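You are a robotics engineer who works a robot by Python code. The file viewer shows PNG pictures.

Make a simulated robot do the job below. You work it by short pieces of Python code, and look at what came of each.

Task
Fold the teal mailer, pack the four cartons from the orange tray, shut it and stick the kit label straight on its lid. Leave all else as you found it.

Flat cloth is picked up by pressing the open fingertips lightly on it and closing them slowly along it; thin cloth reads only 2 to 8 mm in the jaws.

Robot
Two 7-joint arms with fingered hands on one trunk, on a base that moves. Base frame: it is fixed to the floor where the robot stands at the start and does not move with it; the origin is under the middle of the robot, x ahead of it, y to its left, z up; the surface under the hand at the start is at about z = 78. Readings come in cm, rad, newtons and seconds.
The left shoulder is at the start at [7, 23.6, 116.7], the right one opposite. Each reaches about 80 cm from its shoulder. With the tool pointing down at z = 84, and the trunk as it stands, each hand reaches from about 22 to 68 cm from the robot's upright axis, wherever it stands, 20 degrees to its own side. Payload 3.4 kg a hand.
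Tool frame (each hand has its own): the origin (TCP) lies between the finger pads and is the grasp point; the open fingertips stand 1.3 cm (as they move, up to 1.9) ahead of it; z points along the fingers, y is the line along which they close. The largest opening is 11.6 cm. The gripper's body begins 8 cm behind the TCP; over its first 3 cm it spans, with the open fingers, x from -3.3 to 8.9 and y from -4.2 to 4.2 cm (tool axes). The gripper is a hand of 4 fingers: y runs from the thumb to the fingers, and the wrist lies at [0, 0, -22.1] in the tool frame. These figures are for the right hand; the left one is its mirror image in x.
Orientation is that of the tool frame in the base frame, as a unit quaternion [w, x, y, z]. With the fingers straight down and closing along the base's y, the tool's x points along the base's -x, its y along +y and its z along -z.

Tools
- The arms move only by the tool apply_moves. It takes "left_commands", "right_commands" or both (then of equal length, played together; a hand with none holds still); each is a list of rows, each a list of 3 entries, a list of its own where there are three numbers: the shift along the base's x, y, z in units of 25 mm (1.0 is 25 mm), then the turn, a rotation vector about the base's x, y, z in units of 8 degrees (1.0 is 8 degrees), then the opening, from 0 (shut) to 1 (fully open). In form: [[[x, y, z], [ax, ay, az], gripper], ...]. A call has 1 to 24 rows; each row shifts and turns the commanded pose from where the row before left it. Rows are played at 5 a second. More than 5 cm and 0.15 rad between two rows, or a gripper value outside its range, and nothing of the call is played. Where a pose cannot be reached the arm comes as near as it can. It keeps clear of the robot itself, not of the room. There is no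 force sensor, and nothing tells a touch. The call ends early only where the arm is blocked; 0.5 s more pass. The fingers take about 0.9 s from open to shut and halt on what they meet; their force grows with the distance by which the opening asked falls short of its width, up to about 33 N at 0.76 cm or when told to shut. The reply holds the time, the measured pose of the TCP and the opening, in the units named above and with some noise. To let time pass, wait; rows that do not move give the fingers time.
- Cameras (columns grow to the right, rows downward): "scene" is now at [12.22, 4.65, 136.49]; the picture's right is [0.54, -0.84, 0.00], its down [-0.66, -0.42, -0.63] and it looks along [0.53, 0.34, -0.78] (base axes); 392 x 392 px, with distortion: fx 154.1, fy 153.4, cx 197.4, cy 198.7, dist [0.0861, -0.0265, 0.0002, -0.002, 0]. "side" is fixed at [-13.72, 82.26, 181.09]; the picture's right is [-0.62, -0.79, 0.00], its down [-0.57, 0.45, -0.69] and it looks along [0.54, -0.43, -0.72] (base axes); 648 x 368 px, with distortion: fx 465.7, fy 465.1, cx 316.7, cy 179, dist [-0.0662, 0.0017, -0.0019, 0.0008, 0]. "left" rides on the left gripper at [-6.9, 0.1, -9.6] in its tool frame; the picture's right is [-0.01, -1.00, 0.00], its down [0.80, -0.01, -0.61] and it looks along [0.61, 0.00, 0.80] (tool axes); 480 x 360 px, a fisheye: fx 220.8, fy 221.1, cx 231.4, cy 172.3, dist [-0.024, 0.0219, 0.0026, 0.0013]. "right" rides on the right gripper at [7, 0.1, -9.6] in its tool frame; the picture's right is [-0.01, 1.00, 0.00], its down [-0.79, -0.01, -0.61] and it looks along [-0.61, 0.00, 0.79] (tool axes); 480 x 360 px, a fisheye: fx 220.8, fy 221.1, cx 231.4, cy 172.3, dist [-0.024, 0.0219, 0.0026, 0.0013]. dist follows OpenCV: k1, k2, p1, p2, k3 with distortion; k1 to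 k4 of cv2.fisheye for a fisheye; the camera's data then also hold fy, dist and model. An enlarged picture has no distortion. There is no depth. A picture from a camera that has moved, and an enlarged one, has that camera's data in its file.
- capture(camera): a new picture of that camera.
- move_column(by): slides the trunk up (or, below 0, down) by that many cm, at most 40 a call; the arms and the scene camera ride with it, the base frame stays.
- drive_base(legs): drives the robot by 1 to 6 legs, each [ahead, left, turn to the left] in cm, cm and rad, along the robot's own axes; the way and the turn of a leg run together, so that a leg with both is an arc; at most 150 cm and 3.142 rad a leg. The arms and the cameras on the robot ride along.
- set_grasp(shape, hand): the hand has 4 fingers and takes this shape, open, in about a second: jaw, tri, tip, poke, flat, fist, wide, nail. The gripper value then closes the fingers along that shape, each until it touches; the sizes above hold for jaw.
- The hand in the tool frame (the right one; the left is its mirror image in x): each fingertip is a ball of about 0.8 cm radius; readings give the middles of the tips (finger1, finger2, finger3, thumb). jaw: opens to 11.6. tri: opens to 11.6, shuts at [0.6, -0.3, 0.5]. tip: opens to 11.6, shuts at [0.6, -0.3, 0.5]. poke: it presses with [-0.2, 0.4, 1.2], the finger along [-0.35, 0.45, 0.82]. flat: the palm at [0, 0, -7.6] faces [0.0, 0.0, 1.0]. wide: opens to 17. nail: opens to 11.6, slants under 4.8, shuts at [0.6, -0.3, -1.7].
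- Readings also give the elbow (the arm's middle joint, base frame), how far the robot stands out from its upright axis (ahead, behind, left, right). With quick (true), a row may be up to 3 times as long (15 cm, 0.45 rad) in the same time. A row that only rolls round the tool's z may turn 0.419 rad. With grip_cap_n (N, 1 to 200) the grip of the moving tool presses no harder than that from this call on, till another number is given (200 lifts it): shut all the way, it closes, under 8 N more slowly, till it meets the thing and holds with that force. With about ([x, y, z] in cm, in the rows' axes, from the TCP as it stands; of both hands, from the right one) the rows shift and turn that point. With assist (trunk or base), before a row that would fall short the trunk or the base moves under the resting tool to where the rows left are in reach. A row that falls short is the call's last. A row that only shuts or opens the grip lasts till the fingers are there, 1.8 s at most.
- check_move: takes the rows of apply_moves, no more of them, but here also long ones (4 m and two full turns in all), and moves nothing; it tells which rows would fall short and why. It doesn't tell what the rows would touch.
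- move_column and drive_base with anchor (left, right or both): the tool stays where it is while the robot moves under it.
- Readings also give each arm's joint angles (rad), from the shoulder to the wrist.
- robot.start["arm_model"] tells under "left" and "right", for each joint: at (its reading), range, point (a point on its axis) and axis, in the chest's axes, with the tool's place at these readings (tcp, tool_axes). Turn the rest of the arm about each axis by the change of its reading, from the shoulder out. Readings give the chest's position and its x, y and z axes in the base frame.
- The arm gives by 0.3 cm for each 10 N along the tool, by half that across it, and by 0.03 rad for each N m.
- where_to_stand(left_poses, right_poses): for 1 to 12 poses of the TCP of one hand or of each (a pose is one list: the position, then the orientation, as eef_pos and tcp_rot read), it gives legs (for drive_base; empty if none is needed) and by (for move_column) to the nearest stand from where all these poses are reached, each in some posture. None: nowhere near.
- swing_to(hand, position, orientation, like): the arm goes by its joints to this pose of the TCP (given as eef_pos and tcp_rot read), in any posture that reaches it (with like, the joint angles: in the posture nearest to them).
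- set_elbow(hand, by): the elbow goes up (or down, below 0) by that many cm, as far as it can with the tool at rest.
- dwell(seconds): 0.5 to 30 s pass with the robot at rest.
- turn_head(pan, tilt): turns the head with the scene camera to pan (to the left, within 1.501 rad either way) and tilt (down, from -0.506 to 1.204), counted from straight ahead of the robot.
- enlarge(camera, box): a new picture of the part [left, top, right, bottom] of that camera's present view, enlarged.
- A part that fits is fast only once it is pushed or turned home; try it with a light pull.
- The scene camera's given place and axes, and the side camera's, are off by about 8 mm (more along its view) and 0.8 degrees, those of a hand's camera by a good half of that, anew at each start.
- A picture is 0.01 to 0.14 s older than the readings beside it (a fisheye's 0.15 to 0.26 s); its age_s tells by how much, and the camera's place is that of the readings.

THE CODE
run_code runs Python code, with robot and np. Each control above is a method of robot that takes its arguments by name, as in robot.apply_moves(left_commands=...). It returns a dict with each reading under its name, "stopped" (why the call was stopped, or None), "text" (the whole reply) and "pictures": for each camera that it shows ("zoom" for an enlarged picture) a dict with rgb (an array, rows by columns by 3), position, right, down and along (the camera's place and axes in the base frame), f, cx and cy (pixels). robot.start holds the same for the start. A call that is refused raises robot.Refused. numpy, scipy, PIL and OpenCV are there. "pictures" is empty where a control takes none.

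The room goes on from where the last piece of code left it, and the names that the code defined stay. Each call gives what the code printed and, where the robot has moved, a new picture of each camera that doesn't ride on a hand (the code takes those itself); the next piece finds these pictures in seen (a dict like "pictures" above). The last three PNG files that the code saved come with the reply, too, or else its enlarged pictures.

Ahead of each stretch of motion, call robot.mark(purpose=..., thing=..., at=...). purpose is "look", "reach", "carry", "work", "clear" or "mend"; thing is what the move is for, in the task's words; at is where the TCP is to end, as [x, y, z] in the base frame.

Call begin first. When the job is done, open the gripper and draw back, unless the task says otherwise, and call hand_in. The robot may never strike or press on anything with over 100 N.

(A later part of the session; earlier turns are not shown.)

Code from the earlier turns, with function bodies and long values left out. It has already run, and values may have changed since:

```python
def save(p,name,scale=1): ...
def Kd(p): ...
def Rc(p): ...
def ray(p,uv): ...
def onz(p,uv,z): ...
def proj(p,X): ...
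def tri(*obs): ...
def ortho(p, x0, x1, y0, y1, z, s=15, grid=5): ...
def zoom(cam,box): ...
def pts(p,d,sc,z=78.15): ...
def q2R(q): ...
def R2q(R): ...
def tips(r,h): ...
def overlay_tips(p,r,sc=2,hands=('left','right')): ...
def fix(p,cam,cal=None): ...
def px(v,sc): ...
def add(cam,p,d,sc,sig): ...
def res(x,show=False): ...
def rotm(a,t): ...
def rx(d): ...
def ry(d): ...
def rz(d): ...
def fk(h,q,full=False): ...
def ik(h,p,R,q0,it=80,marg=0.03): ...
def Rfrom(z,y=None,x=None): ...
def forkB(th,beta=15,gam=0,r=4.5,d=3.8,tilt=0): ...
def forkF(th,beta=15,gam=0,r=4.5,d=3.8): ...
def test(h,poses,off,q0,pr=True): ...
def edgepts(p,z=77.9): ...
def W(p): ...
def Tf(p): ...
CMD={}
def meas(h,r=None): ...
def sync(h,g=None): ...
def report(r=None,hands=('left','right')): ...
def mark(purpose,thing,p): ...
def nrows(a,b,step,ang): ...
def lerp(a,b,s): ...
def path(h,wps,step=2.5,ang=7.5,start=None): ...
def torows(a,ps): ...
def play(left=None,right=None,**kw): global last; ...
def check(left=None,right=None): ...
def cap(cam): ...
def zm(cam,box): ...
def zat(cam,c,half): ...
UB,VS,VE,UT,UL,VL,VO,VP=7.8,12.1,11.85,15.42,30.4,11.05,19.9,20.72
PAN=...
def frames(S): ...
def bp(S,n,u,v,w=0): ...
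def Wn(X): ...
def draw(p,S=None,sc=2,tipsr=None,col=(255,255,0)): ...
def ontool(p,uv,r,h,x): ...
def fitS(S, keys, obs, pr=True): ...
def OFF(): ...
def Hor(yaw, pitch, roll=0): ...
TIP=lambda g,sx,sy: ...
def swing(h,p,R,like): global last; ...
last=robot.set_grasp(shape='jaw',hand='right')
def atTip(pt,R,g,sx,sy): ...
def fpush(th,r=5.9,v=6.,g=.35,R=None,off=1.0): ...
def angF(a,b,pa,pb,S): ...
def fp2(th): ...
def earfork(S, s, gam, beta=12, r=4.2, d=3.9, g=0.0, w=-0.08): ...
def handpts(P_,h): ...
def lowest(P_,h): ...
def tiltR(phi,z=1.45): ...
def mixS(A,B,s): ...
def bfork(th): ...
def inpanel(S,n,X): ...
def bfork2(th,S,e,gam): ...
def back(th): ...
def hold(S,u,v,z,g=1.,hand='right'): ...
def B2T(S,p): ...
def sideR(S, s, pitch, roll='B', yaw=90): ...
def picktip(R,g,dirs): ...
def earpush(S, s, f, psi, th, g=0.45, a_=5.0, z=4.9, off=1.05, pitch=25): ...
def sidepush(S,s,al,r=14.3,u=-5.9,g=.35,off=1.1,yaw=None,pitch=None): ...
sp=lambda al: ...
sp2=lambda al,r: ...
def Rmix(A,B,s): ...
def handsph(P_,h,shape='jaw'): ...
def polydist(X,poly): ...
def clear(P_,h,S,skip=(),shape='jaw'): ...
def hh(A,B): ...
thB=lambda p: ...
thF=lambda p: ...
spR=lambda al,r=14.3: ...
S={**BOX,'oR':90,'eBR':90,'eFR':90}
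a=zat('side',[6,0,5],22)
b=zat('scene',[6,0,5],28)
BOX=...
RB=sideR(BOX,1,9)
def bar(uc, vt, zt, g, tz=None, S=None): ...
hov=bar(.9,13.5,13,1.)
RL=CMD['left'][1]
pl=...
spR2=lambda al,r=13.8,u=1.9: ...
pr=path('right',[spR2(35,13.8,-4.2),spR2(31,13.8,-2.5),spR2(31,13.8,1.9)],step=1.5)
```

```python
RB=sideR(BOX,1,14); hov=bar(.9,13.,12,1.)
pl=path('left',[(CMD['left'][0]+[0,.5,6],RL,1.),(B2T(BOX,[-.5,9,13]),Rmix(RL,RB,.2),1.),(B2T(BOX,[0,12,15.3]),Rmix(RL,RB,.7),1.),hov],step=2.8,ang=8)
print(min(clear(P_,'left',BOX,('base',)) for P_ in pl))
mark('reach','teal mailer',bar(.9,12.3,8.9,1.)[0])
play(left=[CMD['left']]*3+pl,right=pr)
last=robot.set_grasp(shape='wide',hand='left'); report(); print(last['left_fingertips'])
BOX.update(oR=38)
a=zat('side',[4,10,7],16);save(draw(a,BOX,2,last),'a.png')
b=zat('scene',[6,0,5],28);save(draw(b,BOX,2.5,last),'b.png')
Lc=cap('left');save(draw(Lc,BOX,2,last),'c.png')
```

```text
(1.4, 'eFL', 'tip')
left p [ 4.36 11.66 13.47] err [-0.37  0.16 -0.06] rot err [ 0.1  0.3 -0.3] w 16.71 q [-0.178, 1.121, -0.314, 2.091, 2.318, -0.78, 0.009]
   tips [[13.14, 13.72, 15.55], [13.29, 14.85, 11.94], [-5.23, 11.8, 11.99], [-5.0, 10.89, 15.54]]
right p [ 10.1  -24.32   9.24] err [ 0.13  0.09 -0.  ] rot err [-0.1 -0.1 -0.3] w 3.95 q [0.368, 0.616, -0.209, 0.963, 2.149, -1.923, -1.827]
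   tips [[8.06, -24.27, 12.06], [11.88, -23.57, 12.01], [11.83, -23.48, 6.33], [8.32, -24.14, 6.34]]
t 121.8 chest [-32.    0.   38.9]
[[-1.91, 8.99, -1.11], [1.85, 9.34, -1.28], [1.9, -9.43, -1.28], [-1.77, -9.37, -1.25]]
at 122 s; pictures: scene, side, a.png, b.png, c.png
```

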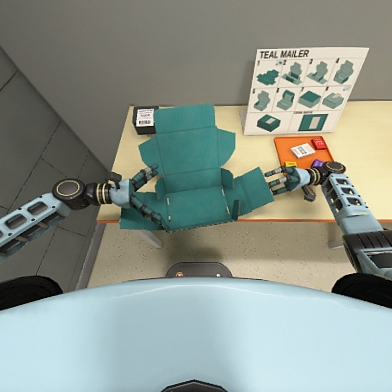

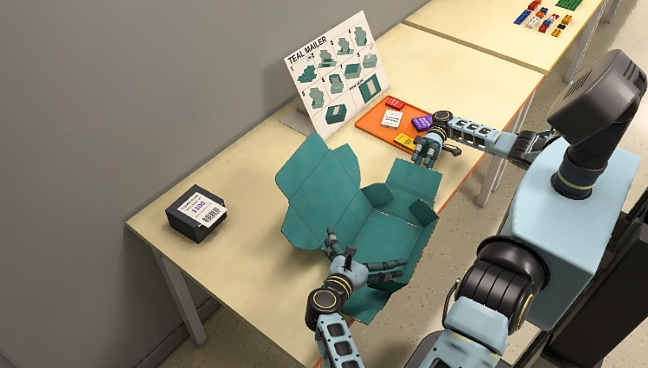

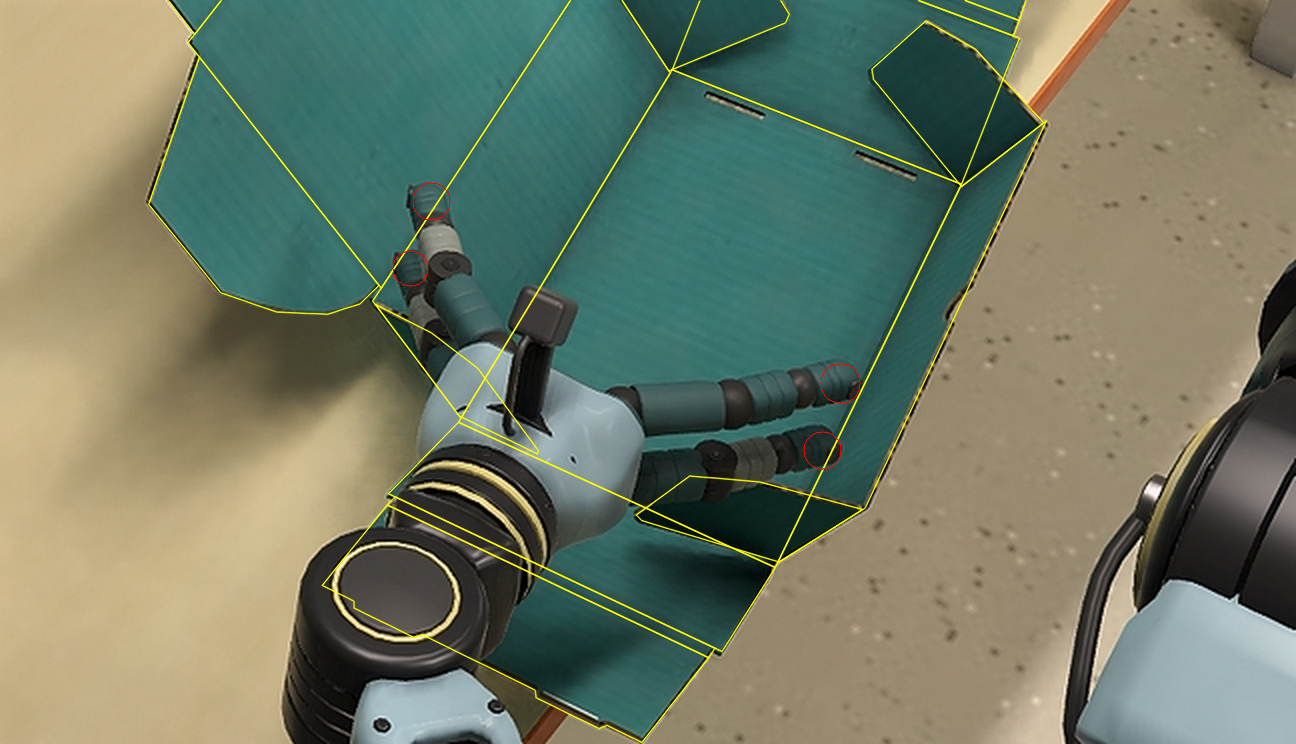

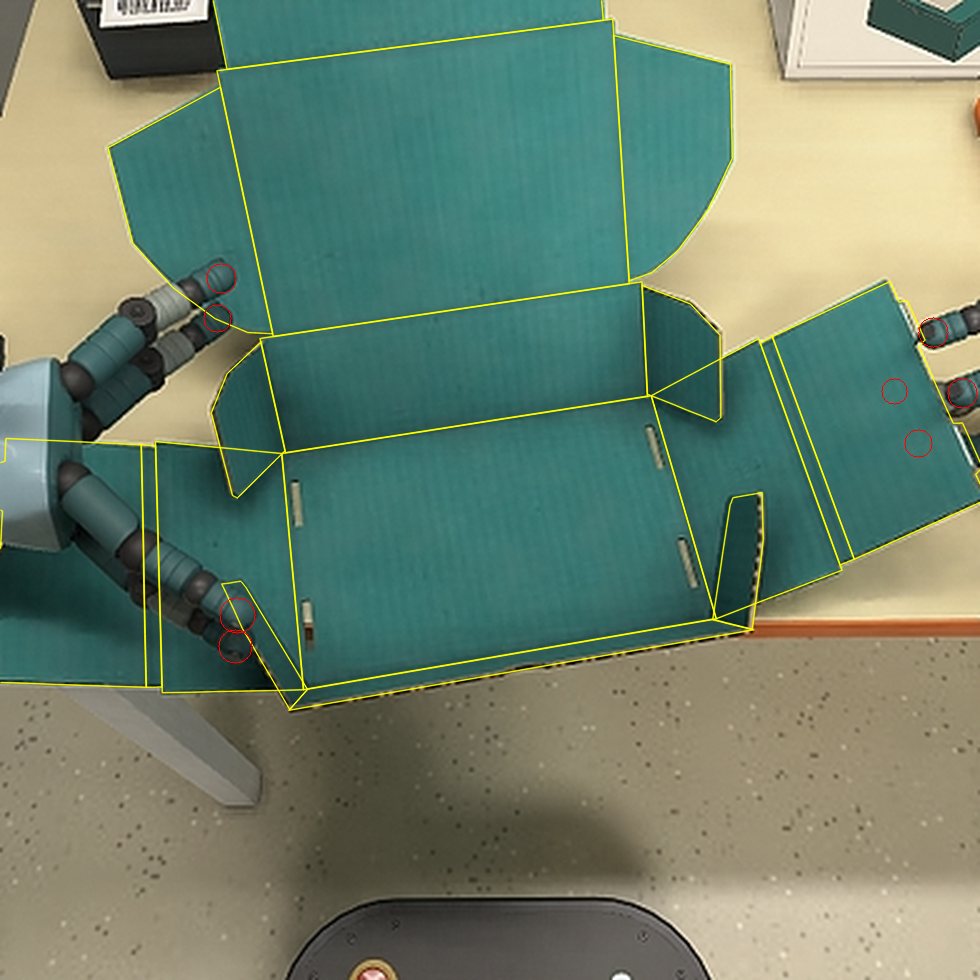

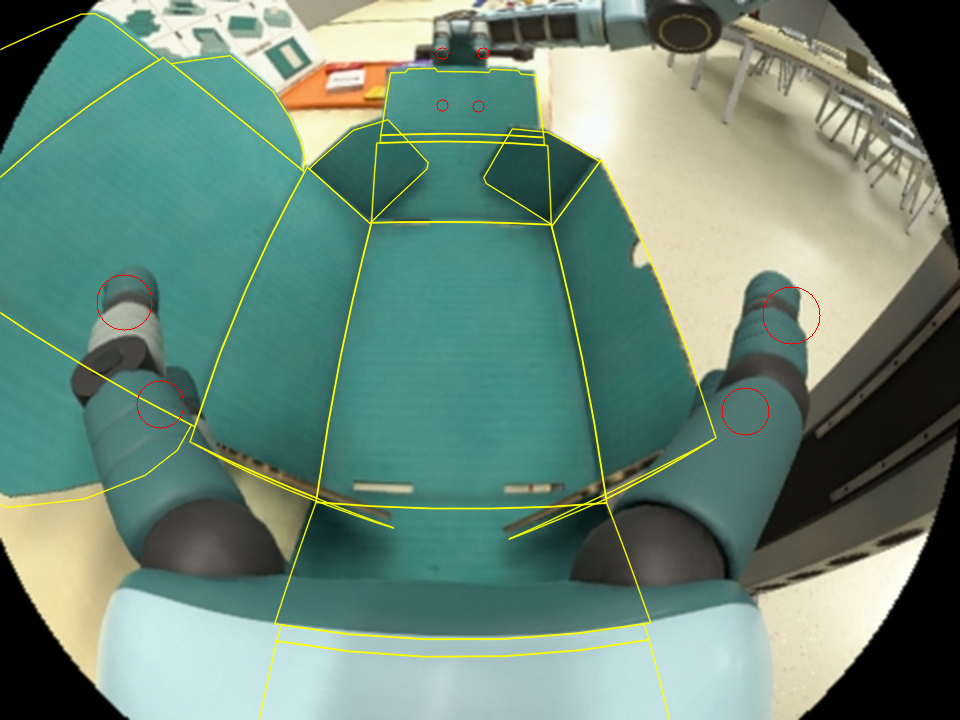

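```python
CMD['left'][0]=meas('left')[0]
pl=path('left',[bar(.9,12.2,8.75,1.)],step=1.3)+[bar(.9,12.2,8.65,1.),bar(.75,12.0,8.6,.92),bar(.6,11.8,8.55,.84),bar(.45,11.6,8.5,.76),bar(.35,11.5,8.45,.70)]
mark('work','teal mailer',pl[-1][0])
play(left=pl,grip_cap_n=200); report(hands=['left']); print(last['left_fingertips']); print(inpanel(BOX,'base',Tf(tips(last,'left'))))
S={**BOX,'B':72,'F':78}
a=zat('side',[4,10,7],16);save(draw(a,S,2,last),'a.png')
b=zat('scene',[6,0,5],28);save(draw(b,S,2.5,last),'b.png')
Lc=cap('left');save(draw(Lc,None,2,last),'c.png')
```

```text
left p [ 4.38 10.4  10.44] err [ 0.03 -0.04  0.33] rot err [ 0.6 -0.4 -0.3] w 11.25 q [-0.138, 1.026, -0.401, 2.019, 2.239, -0.785, -0.03]
   tips [[9.38, 9.99, 12.03], [11.27, 12.07, 8.6], [-0.54, 9.21, 8.31], [-0.71, 8.26, 11.92]]
t 124.0 chest [-32.2   0.   38.9]
[[-1.81, 4.87, 0.8], [1.97, 7.05, -0.02], [1.93, -5.07, 0.88], [-1.8, -5.36, 0.86]]
[[ 5.22  9.01 11.78]
 [ 7.44 10.73  8.35]
 [-4.68  9.92  8.06]
 [-5.01  9.   11.67]]
at 125 s; pictures: scene, side, a.png, b.png, c.png
```

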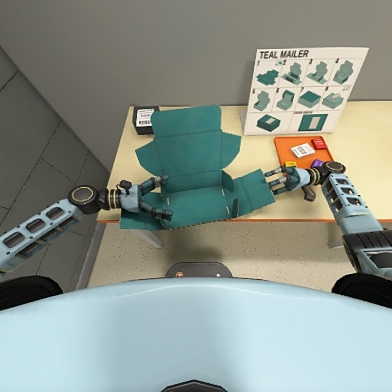

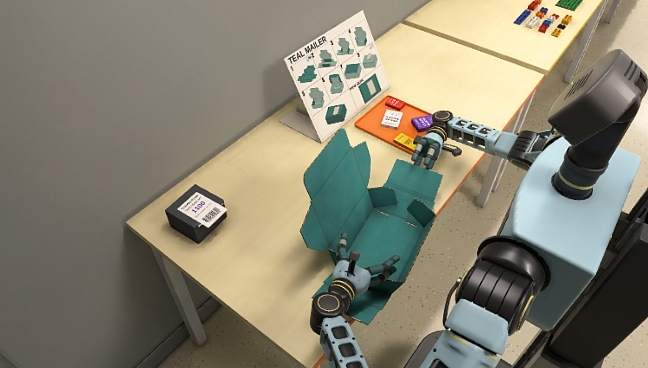

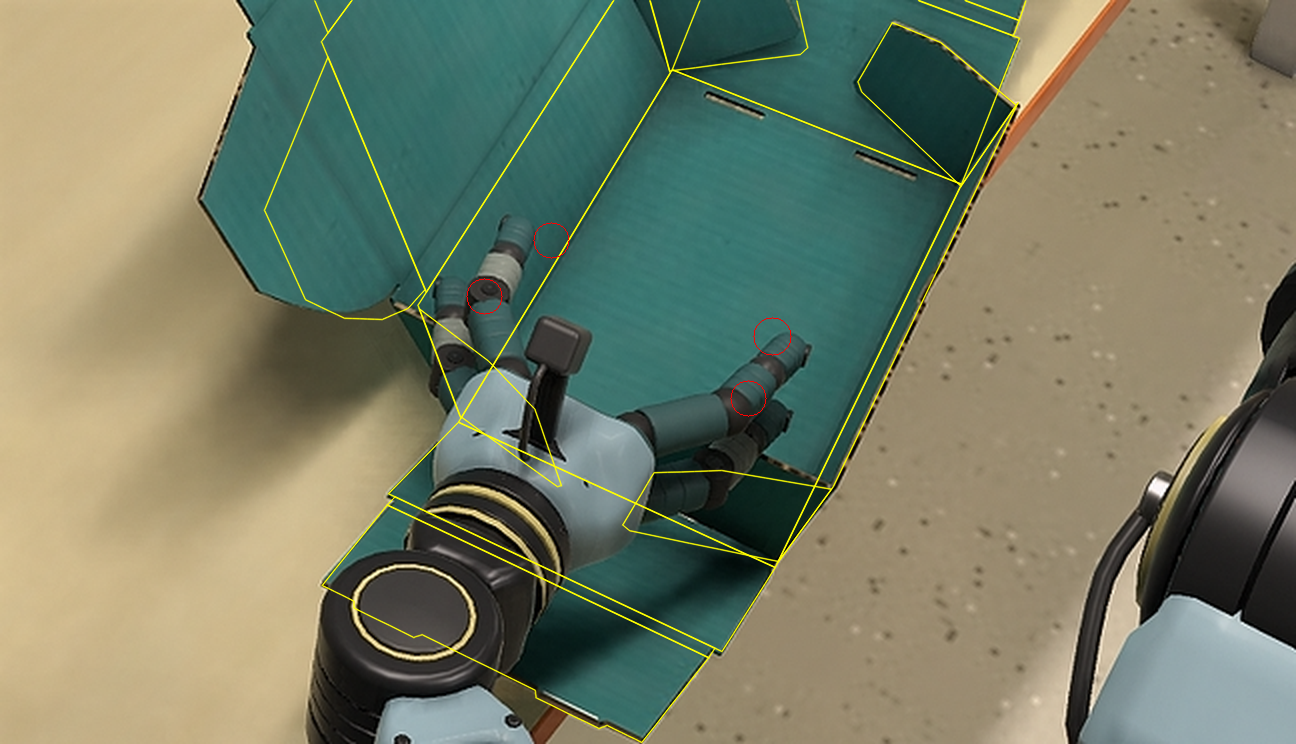

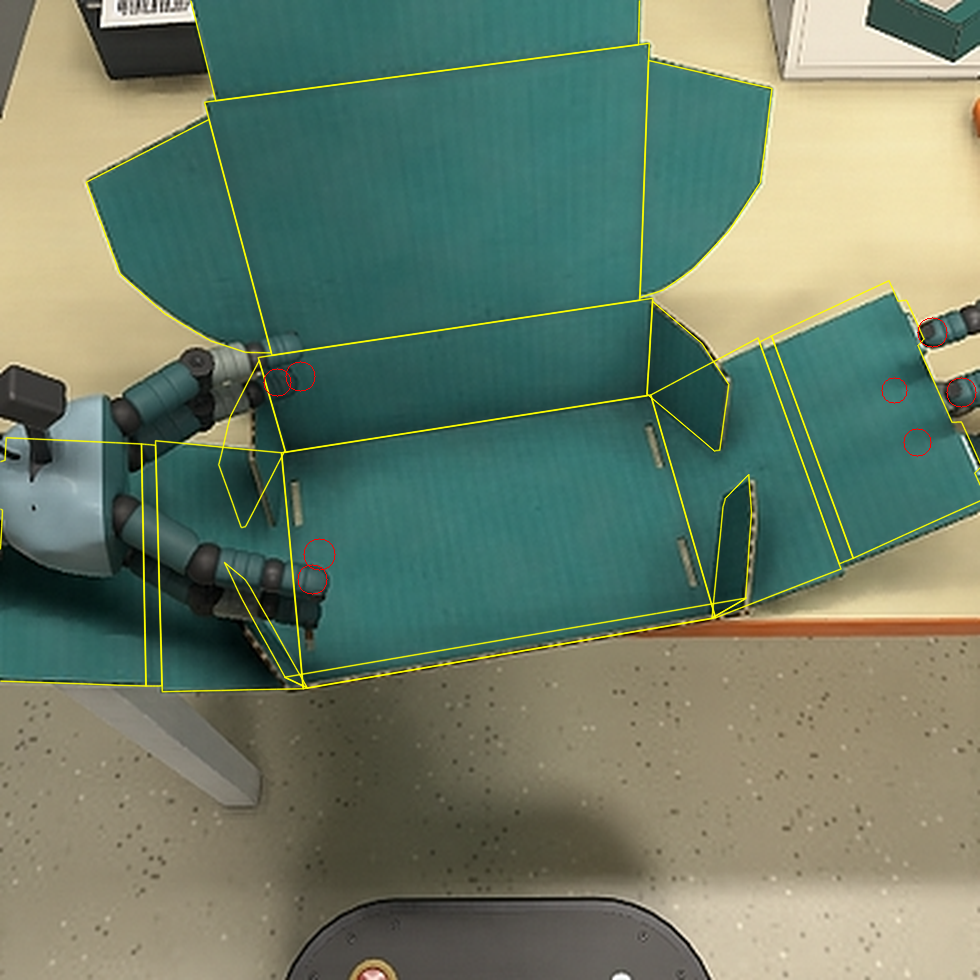

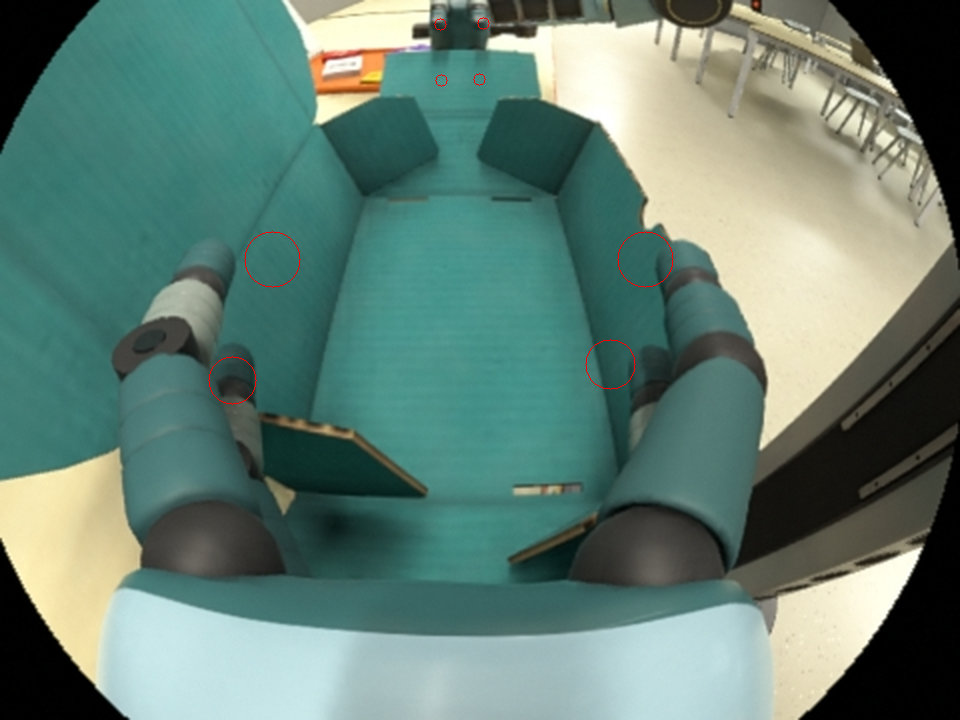

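```python
last=robot.dwell(seconds=.5); report(hands=['left']); print(last['left_fingertips']); print(inpanel(BOX,'base',Tf(tips(last,'left'))))
a=zat('side',[4,10,7],16);save(draw(a,S,2,last),'a.png')
b=zat('scene',[6,0,5],28);save(draw(b,S,2.5,last),'b.png')
Lc=cap('left');save(draw(Lc,None,2,last),'c.png')
```

```text
left p [ 4.47 10.39 10.35] err [ 0.12 -0.05  0.24] rot err [ 0.3 -0.8 -0. ] w 11.88 q [-0.141, 1.021, -0.4, 2.019, 2.239, -0.784, -0.04]
   tips [[11.18, 10.59, 12.18], [11.3, 11.73, 8.54], [-2.23, 9.37, 8.37], [-2.02, 8.4, 11.88]]
t 125.4 chest [-32.1   0.   38.9]
[[-1.91, 6.67, 0.48], [1.9, 6.93, 0.3], [1.85, -6.81, 0.34], [-1.79, -6.71, 0.45]]
[[ 7.1   9.29 11.93]
 [ 7.42 10.4   8.29]
 [-6.32 10.36  8.12]
 [-6.27  9.36 11.63]]
at 126 s; pictures: scene, side, a.png, b.png, c.png
```

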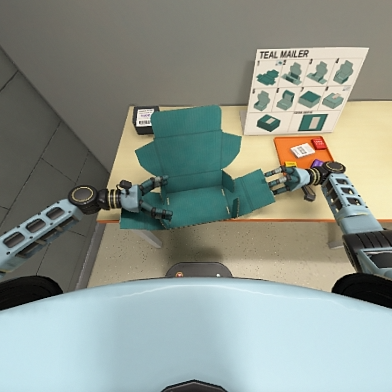

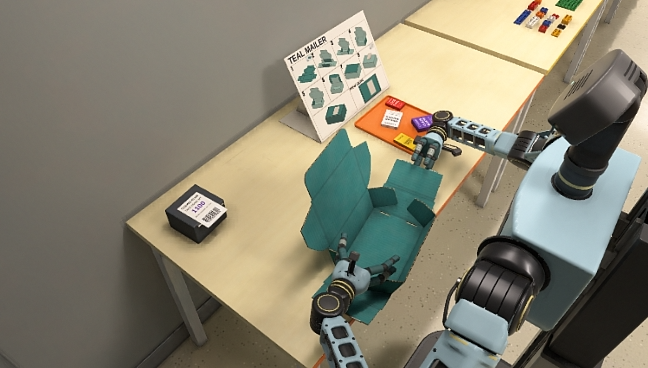

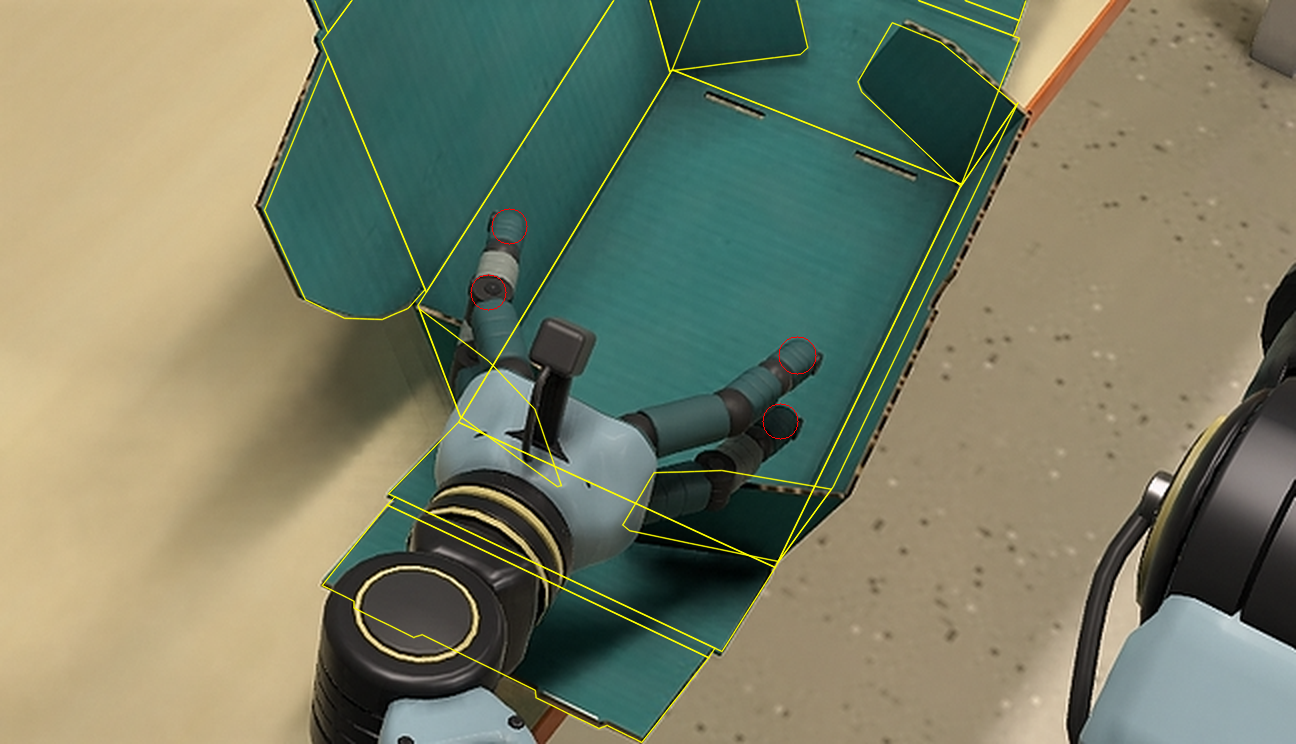

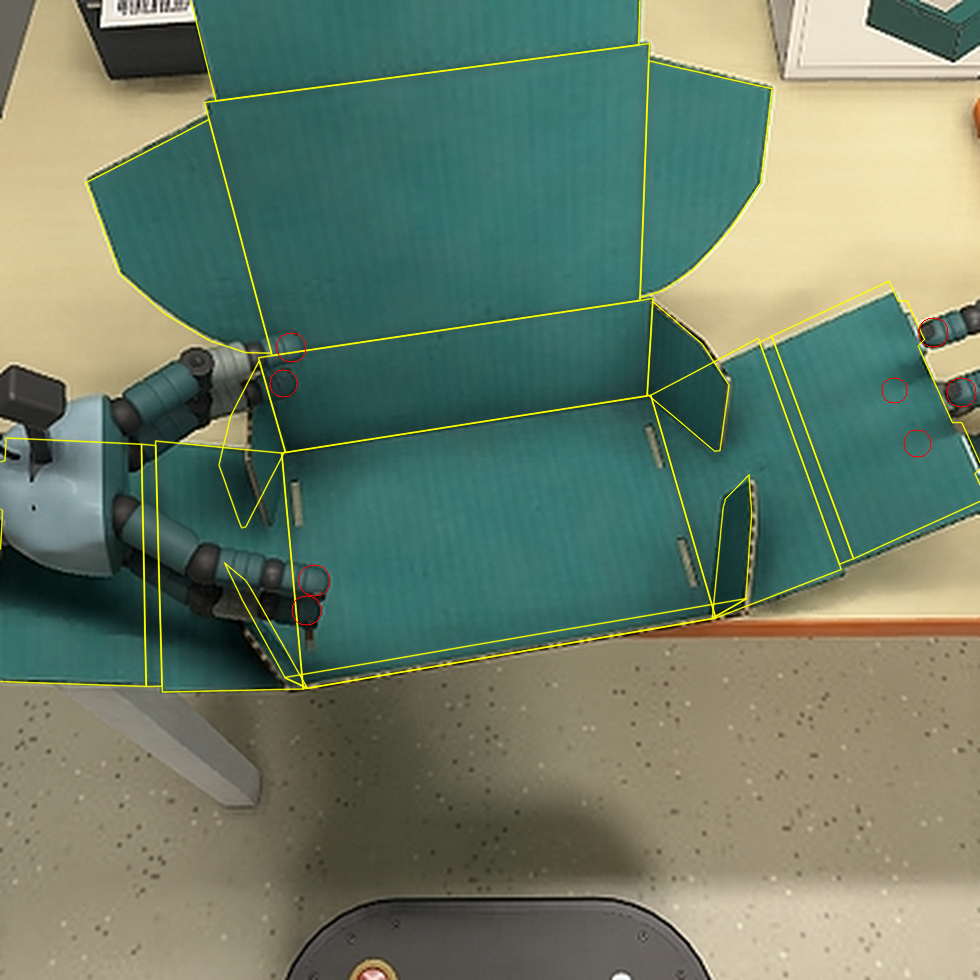

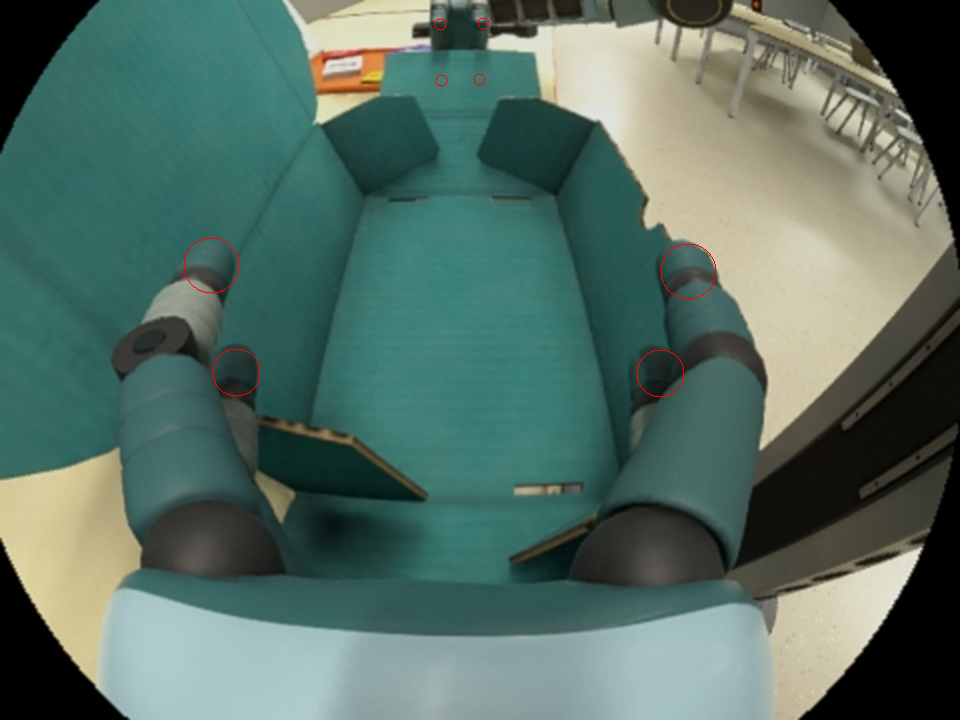

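```python
RB=sideR(BOX,1,12)
pl=[bar(.35,10.4,8.35,.64,.45),bar(.3,10.4,8.25,.58,.5),bar(.2,10.4,8.1,.52,.5),bar(.1,10.4,7.95,.47,.5),bar(.05,10.4,7.8,.42,.5),bar(0,10.4,7.65,.38,.5),bar(0,10.4,7.6,.38,.5),bar(0,10.4,7.6,.38,.5)]
print(CMD['left'][0].round(2),pl[0][0].round(2))
mark('work','teal mailer',pl[-1][0])
play(left=pl); report(hands=['left']); print(last['left_fingertips']); print(inpanel(BOX,'base',Tf(tips(last,'left'))))
S={**BOX,'B':88,'F':88,'eBL':85,'eFL':80,'eBR':78,'eFR':78}
a=zat('side',[4,10,7],16);save(draw(a,S,2,last),'a.png')
b=zat('scene',[6,0,5],28);save(draw(b,S,2.5,last),'b.png')
Lc=cap('left');save(draw(Lc,None,2,last),'c.png')
```

```text
[ 4.35 10.44 10.11] [ 4.33 10.58 10.3 ]
left p [ 4.13 10.53 10.01] err [ 0.15 -0.04  0.45] rot err [ 0.4  0.2 -0.2] w 5.67 q [-0.168, 0.998, -0.386, 1.995, 2.269, -0.813, -0.079]
   tips [[7.68, 10.16, 11.74], [7.56, 10.96, 8.03], [0.55, 9.87, 8.06], [0.48, 9.02, 11.77]]
t 127.8 chest [-32.1   0.   38.9]
[[-1.9, 3.44, 0.55], [1.9, 3.46, 0.56], [1.9, -3.63, 0.48], [-1.9, -3.85, 0.49]]
[[ 3.58  9.46 11.49]
 [ 3.6  10.27  7.78]
 [-3.49 10.38  7.81]
 [-3.71  9.55 11.52]]
at 128 s; pictures: scene, side, a.png, b.png, c.png
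```

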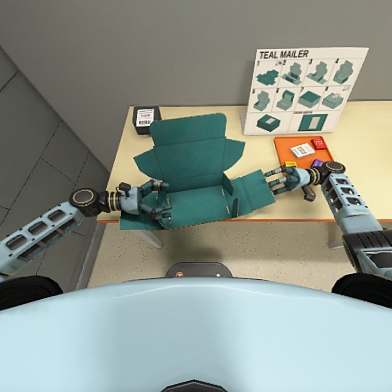

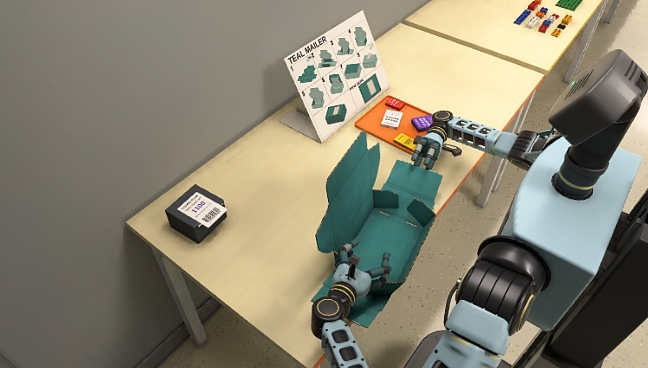

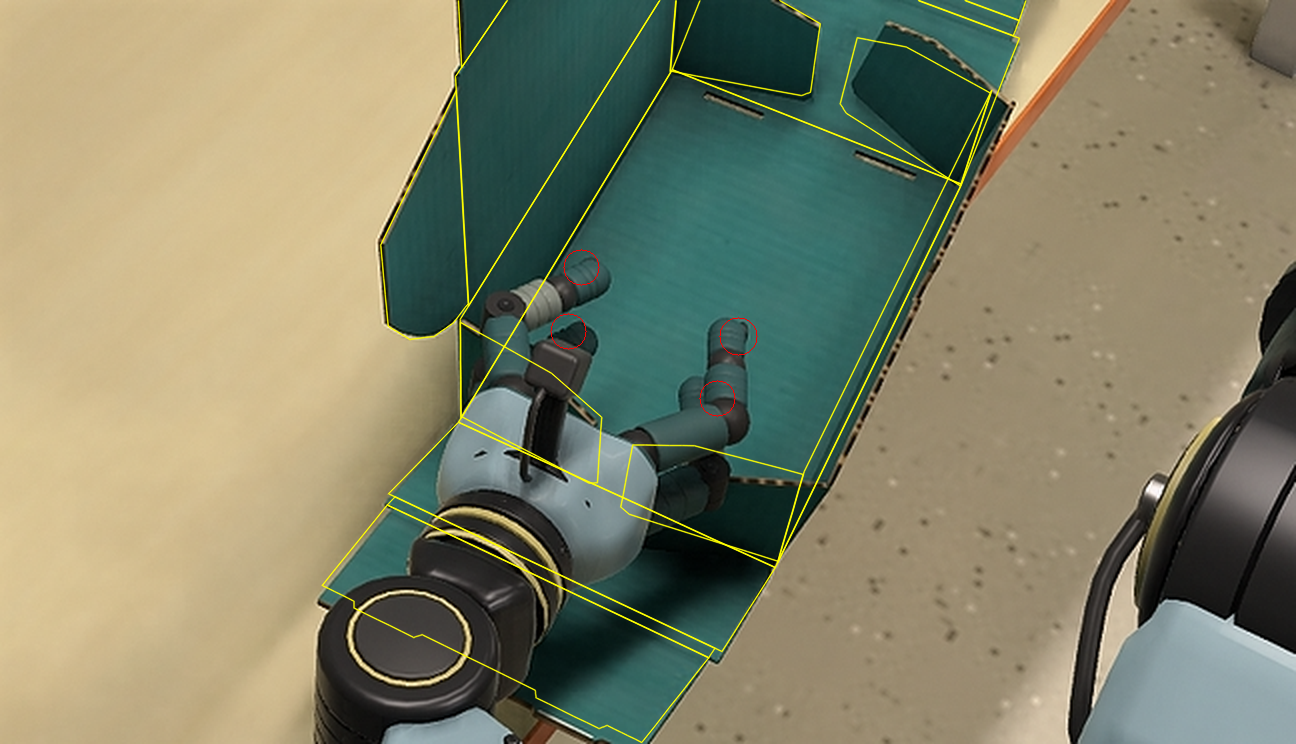

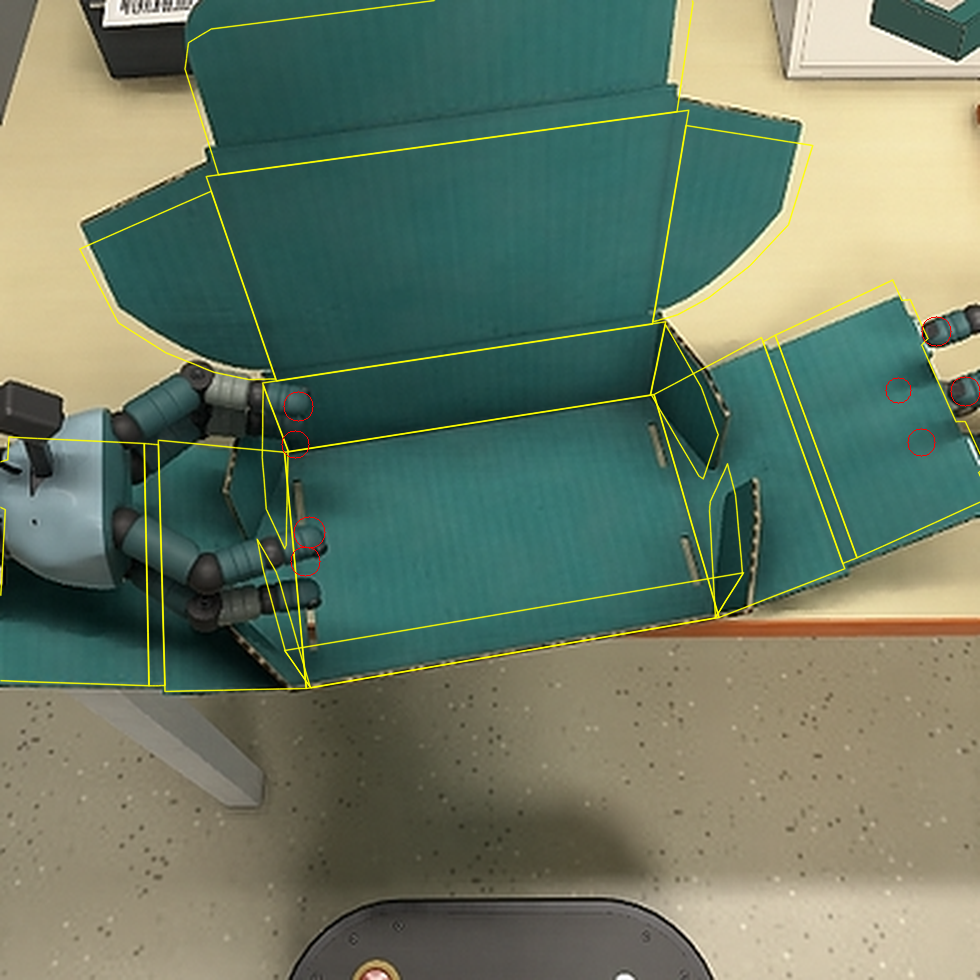

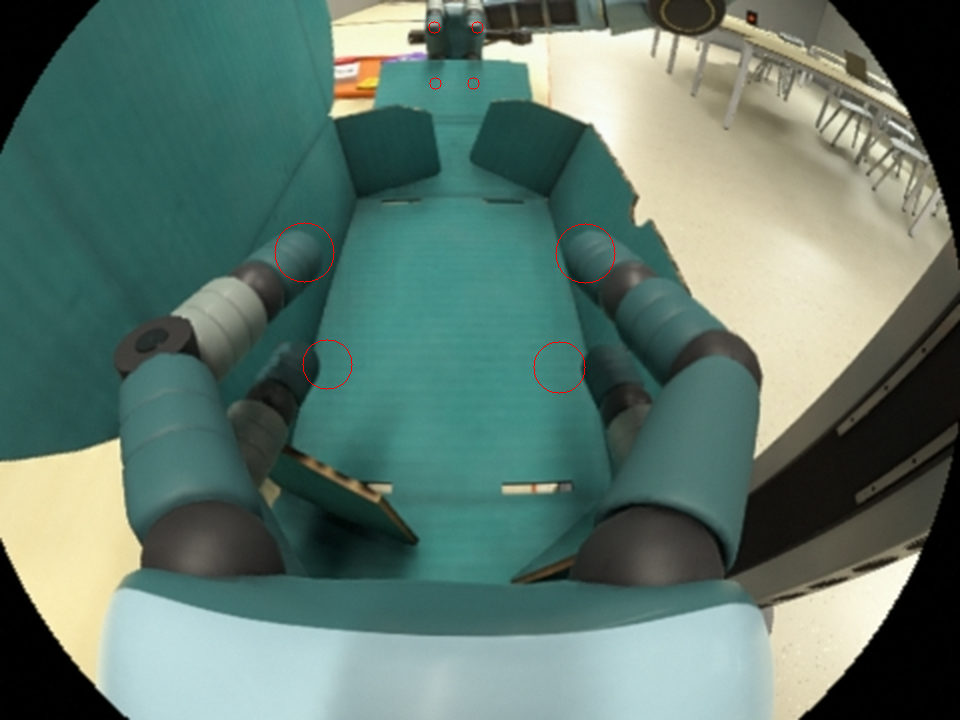

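```python
import inspect
print(BOX)
report()
```

```text
{'u': 5.75, 'v': 0.23, 'yaw': 9.73, 'z': 0.25, 'tilt': 0, 'F': 66.24, 'eFL': 68, 'eFR': 71.39, 'B': 52.69, 'eBL': 69, 'lid': -2.14, 'oL': 28.34, 'eBR': 68.32, 'oR': 38}
left p [ 4.13 10.53 10.01] err [ 0.15 -0.04  0.45] rot err [ 0.4  0.2 -0.2] w 5.67 q [-0.168, 0.998, -0.386, 1.995, 2.269, -0.813, -0.079]
   tips [[7.68, 10.16, 11.74], [7.56, 10.96, 8.03], [0.55, 9.87, 8.06], [0.48, 9.02, 11.77]]
right p [ 10.05 -24.32   9.28] err [0.07 0.09 0.04] rot err [-0.1 -0.1 -0.3] w 3.95 q [0.368, 0.614, -0.209, 0.962, 2.149, -1.923, -1.827]
   tips [[8.01, -24.27, 12.1], [11.83, -23.57, 12.05], [11.78, -23.48, 6.37], [8.27, -24.14, 6.38]]
t 127.8 chest [-32.1   0.   38.9]
at 128 s; pictures: none, as the robot has not moved
```

```python
print(PAN); print(VS)
pS=zat('scene',B2T(BOX,[0,2,5]),20); pD=zat('side',B2T(BOX,[0,3,5]),17); pL=cap('left'); pR=cap('right')
save(pS,'a.png',2); save(pD,'b.png',2); save(np.concatenate([pL['rgb'],pR['rgb']],1),'c.png',1.6)
print(pS['rgb'].shape,pD['rgb'].shape)
```

```text
{'base': (None, None, None, [(-7.8, -12.1), (7.8, -12.1), (7.8, 12.1), (-7.8, 12.1)]), 'F': ('base', (-7.8, 0), (0, 1), [(-7.8, -11.85), (-15.42, -11.85), (-15.42, 11.85), (-7.8, 11.85)]), 'B': ('base', (7.8, 0), (0, -1), [(7.8, -11.85), (15.42, -11.85), (15.42, 11.85), (7.8, 11.85)]), 'lid': ('B', (15.42, 0), (0, -1), [(15.42, -11.05), (30.4, -11.05), (30.4, 11.05), (15.42, 11.05)]), 'tuck': ('lid', (30.4, 0), (0, -1), [(30.4, -10.5), (35.8, -10.45), (36.9, -10), (37.35, -9), (37.35, 9), (36.9, 10), (35.8, 10.45), (30.4, 10.5)]), 'eFL': ('F', (0, 11.85), (1, 0), [(-7.95, 11.85), (-8.05, 18.6), (-8.44, 19.03), (-13.57, 19.05), (-14.9, 16.5), (-15.2, 11.85)]), 'eBL': ('B', (0, 11.85), (1, 0), [(7.95, 11.85), (8.05,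 18.6), (8.44, 19.03), (13.57, 19.05), (14.9, 16.5), (15.2, 11.85)]), 'oL': ('base', (0, 12.1), (1, 0), [(-7.8, 12.1), (-7.8, 19.9), (7.8, 19.9), (7.8, 12.1)]), 'sL': ('oL', (0, 19.9), (1, 0), [(-7.48, 19.9), (-7.48, 20.72), (7.48, 20.72), (7.48, 19.9)]), 'iL': ('sL', (0, 20.72), (1, 0), [(-7.48, 20.72), (-7.07, 28), (-5.6, 28), (-5.4, 28.42), (-2.7, 28.42), (-2.5, 28), (2.5, 28), (2.7, 28.42), (5.4, 28.42), (5.6, 28), (7.07, 28), (7.48, 20.72)]), 'wL': ('lid', (0, 11.05), (1, 0), [(15.6, 11.05), (15.9, 12.5), (17, 14.2), (19.2, 16.2), (22, 17.78), (27.25, 17.78), (29.55, 11.05)]), 'eFR': ('F', (0, -11.85), (-1, 0), [(-7.95, -11.85), (-8.05, -18.6), (-8.44, -19.03), (-13.57, -19.05), (-14.9, -16.5), (-15.2, -11.85)]), 'eBR': ('B', (0, -11.85), (-1, 0), [(7.95, -11.85), (8.05, -18.6), (8.44, -19.03), (13.57, -19.05), (14.9, -16.5), (15.2, -11.85)]), 'oR': ('base', (0, -12.1), (-1, 0), [(-7.8, -12.1), (-7.8, -19.9), (7.8, -19.9), (7.8, -12.1)]), 'sR': ('oR', (0, -19.9), (-1, 0), [(-7.48, -19.9), (-7.48, -20.72), (7.48, -20.72), (7.48, -19.9)]), 'iR': ('sR', (0, -20.72), (-1, 0), [(-7.48, -20.72), (-7.07, -28), (-5.6, -28), (-5.4, -28.42), (-2.7, -28.42), (-2.5, -28), (2.5, -28), (2.7, -28.42), (5.4, -28.42), (5.6, -28), (7.07, -28), (7.48, -20.72)]), 'wR': ('lid', (0, -11.05), (-1, 0), [(15.6, -11.05), (15.9, -12.5), (17, -14.2), (19.2, -16.2), (22, -17.78), (27.25, -17.78), (29.55, -11.05)])}
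12.1
(392, 392, 3) (372, 648, 3)
at 128 s; pictures: a.png, b.png, c.png
```

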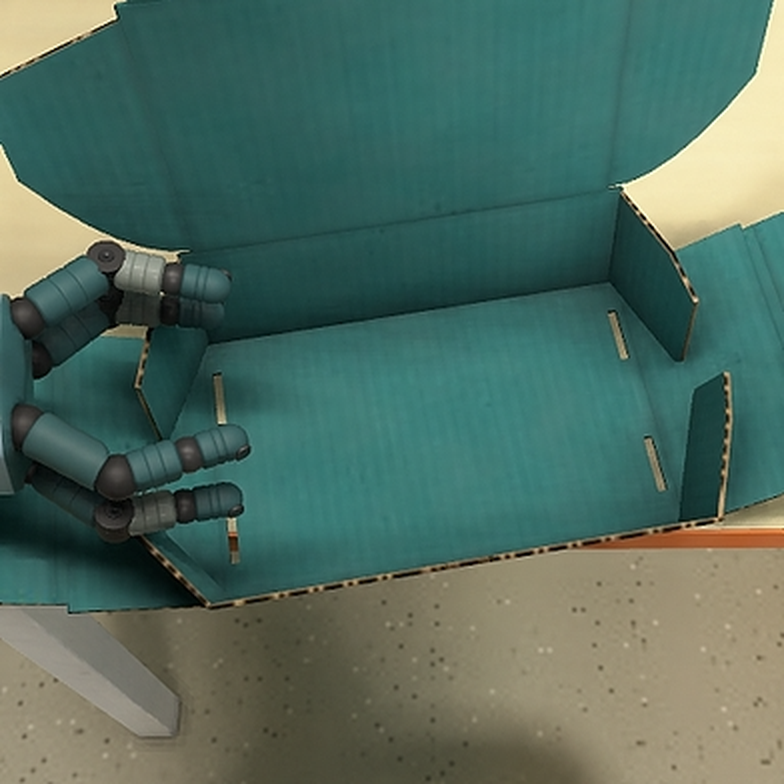

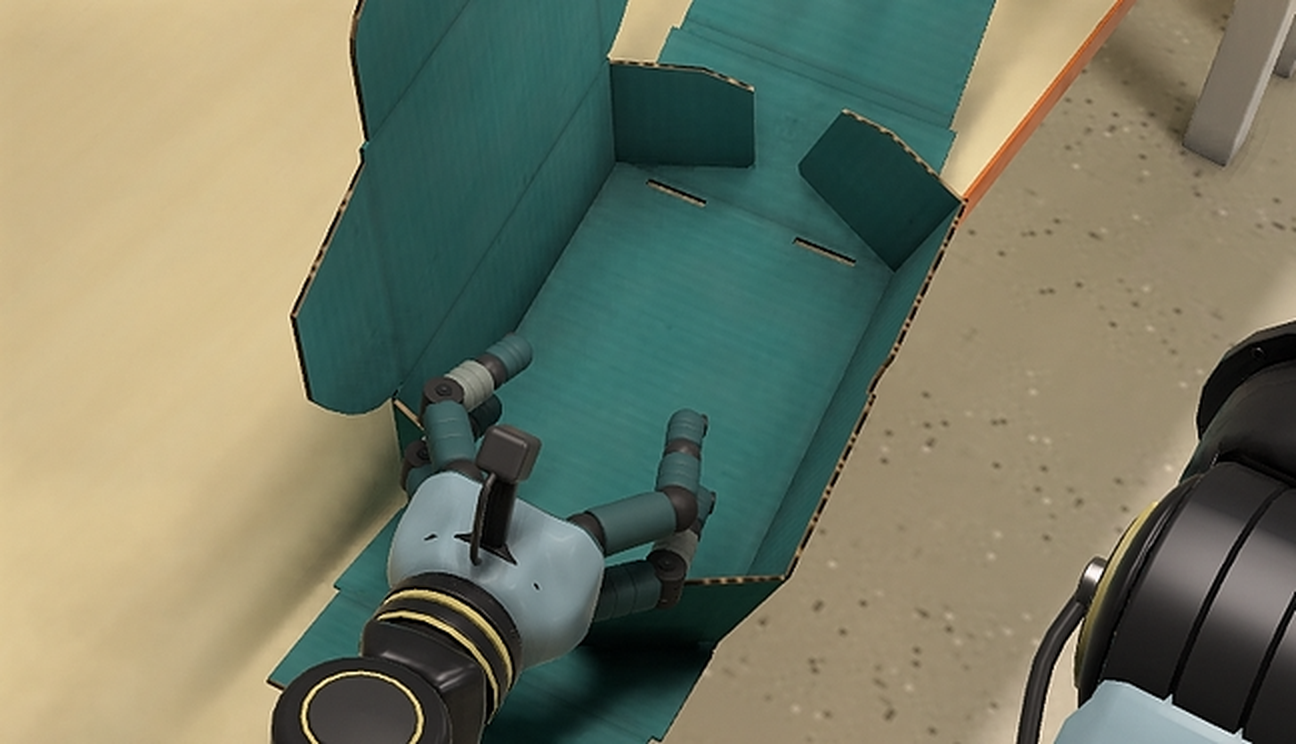

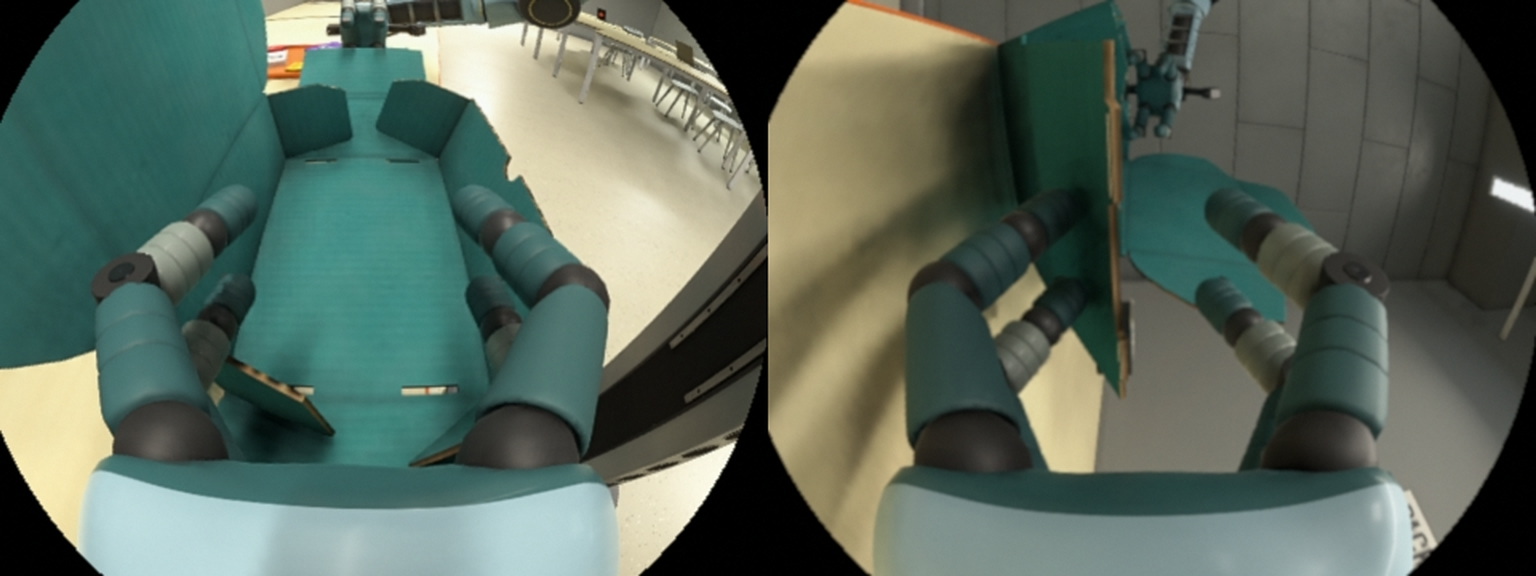

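```python
obs=[(pS,2,'base',(7.8,-12.0),(611,283)),(pS,2,'F',(-15.42,-11.85),(722,521)),(pS,2,'F',(-15.42,11.85),(209,606)),(pS,2,'B',(15.42,-11.85),(622,190)),(pS,2,'base',(7.8,12.0),(207,345)),
(pS,2,'eBR',(8.44,-19.03),(684,360)),(pS,2,'eBR',(13.57,-19.05),(695,301)),(pS,2,'eFR',(-13.57,-19.05),(727,373)),(pS,2,'eFR',(-8.44,-19.03),(696,391)),
(pD,2,'B',(15.42,-11.85),(611,61)),(pD,2,'base',(7.8,-12.0),(616,162)),(pD,2,'F',(-15.42,-11.85),(963,203)),(pD,2,'base',(-7.8,-12.0),(894,270)),(pD,2,'F',(-15.42,11.85),(787,577)),
(pD,2,'eBR',(13.57,-19.05),(753,90)),(pD,2,'eBR',(8.44,-19.03),(754,163)),(pD,2,'eFR',(-13.57,-19.05),(846,111)),(pD,2,'eFR',(-8.44,-19.03),(799,163)),
(pS,2,'eBL',(13.57,19.05),(138,388)),(pS,2,'eBL',(8.44,19.03),(160,438)),(pL,1.6,'eBL',(8.44,19.03),(332,432)),(pL,1.6,'eFL',(-8.44,19.03),(412,463)),(pD,2,'wL',(27.25,17.78),(294,317)),(pD,2,'wL',(22,17.78),(310,400))]
CUR=fitS({**BOX,'B':85,'F':76},['u','v','yaw','F','B','eBR','eFR','eBL','eFL','lid'],obs)
save(draw(pS,CUR,2,last),'a.png');save(draw(pD,CUR,2,last),'b.png');save(draw(pL,CUR,2.5,last),'c.png')
print(RB.round(2), CMD['left'])
for t in Tf(tips(last,'left')): print((rz(-CUR['yaw'])@(t-np.array([CUR['u'],CUR['v'],0]))).round(2))
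```

```text
{'u': 5.7, 'v': 0.22, 'yaw': 9.72, 'F': 72.95, 'B': 82.44, 'eBR': 72.26, 'eFR': 72.33, 'eBL': 69.11, 'eFL': 57.19, 'lid': -1.03} res 5.3
[[-0.04  0.99  0.17]
 [ 0.2   0.17 -0.96]
 [-0.98  0.   -0.21]] [array([ 3.97644957, 10.57308599,  9.56243629]), array([[-0.03513821,  0.98561511,  0.16531229],
       [ 0.2049209 ,  0.16900547, -0.96407706],
       [-0.9781476 ,  0.        , -0.20791169]]), 0.38]
[ 3.63  9.47 11.74]
[ 3.64 10.28  8.03]
[-3.44 10.38  8.06]
[-3.66  9.55 11.77]
at 128 s; pictures: a.png, b.png, c.png
```

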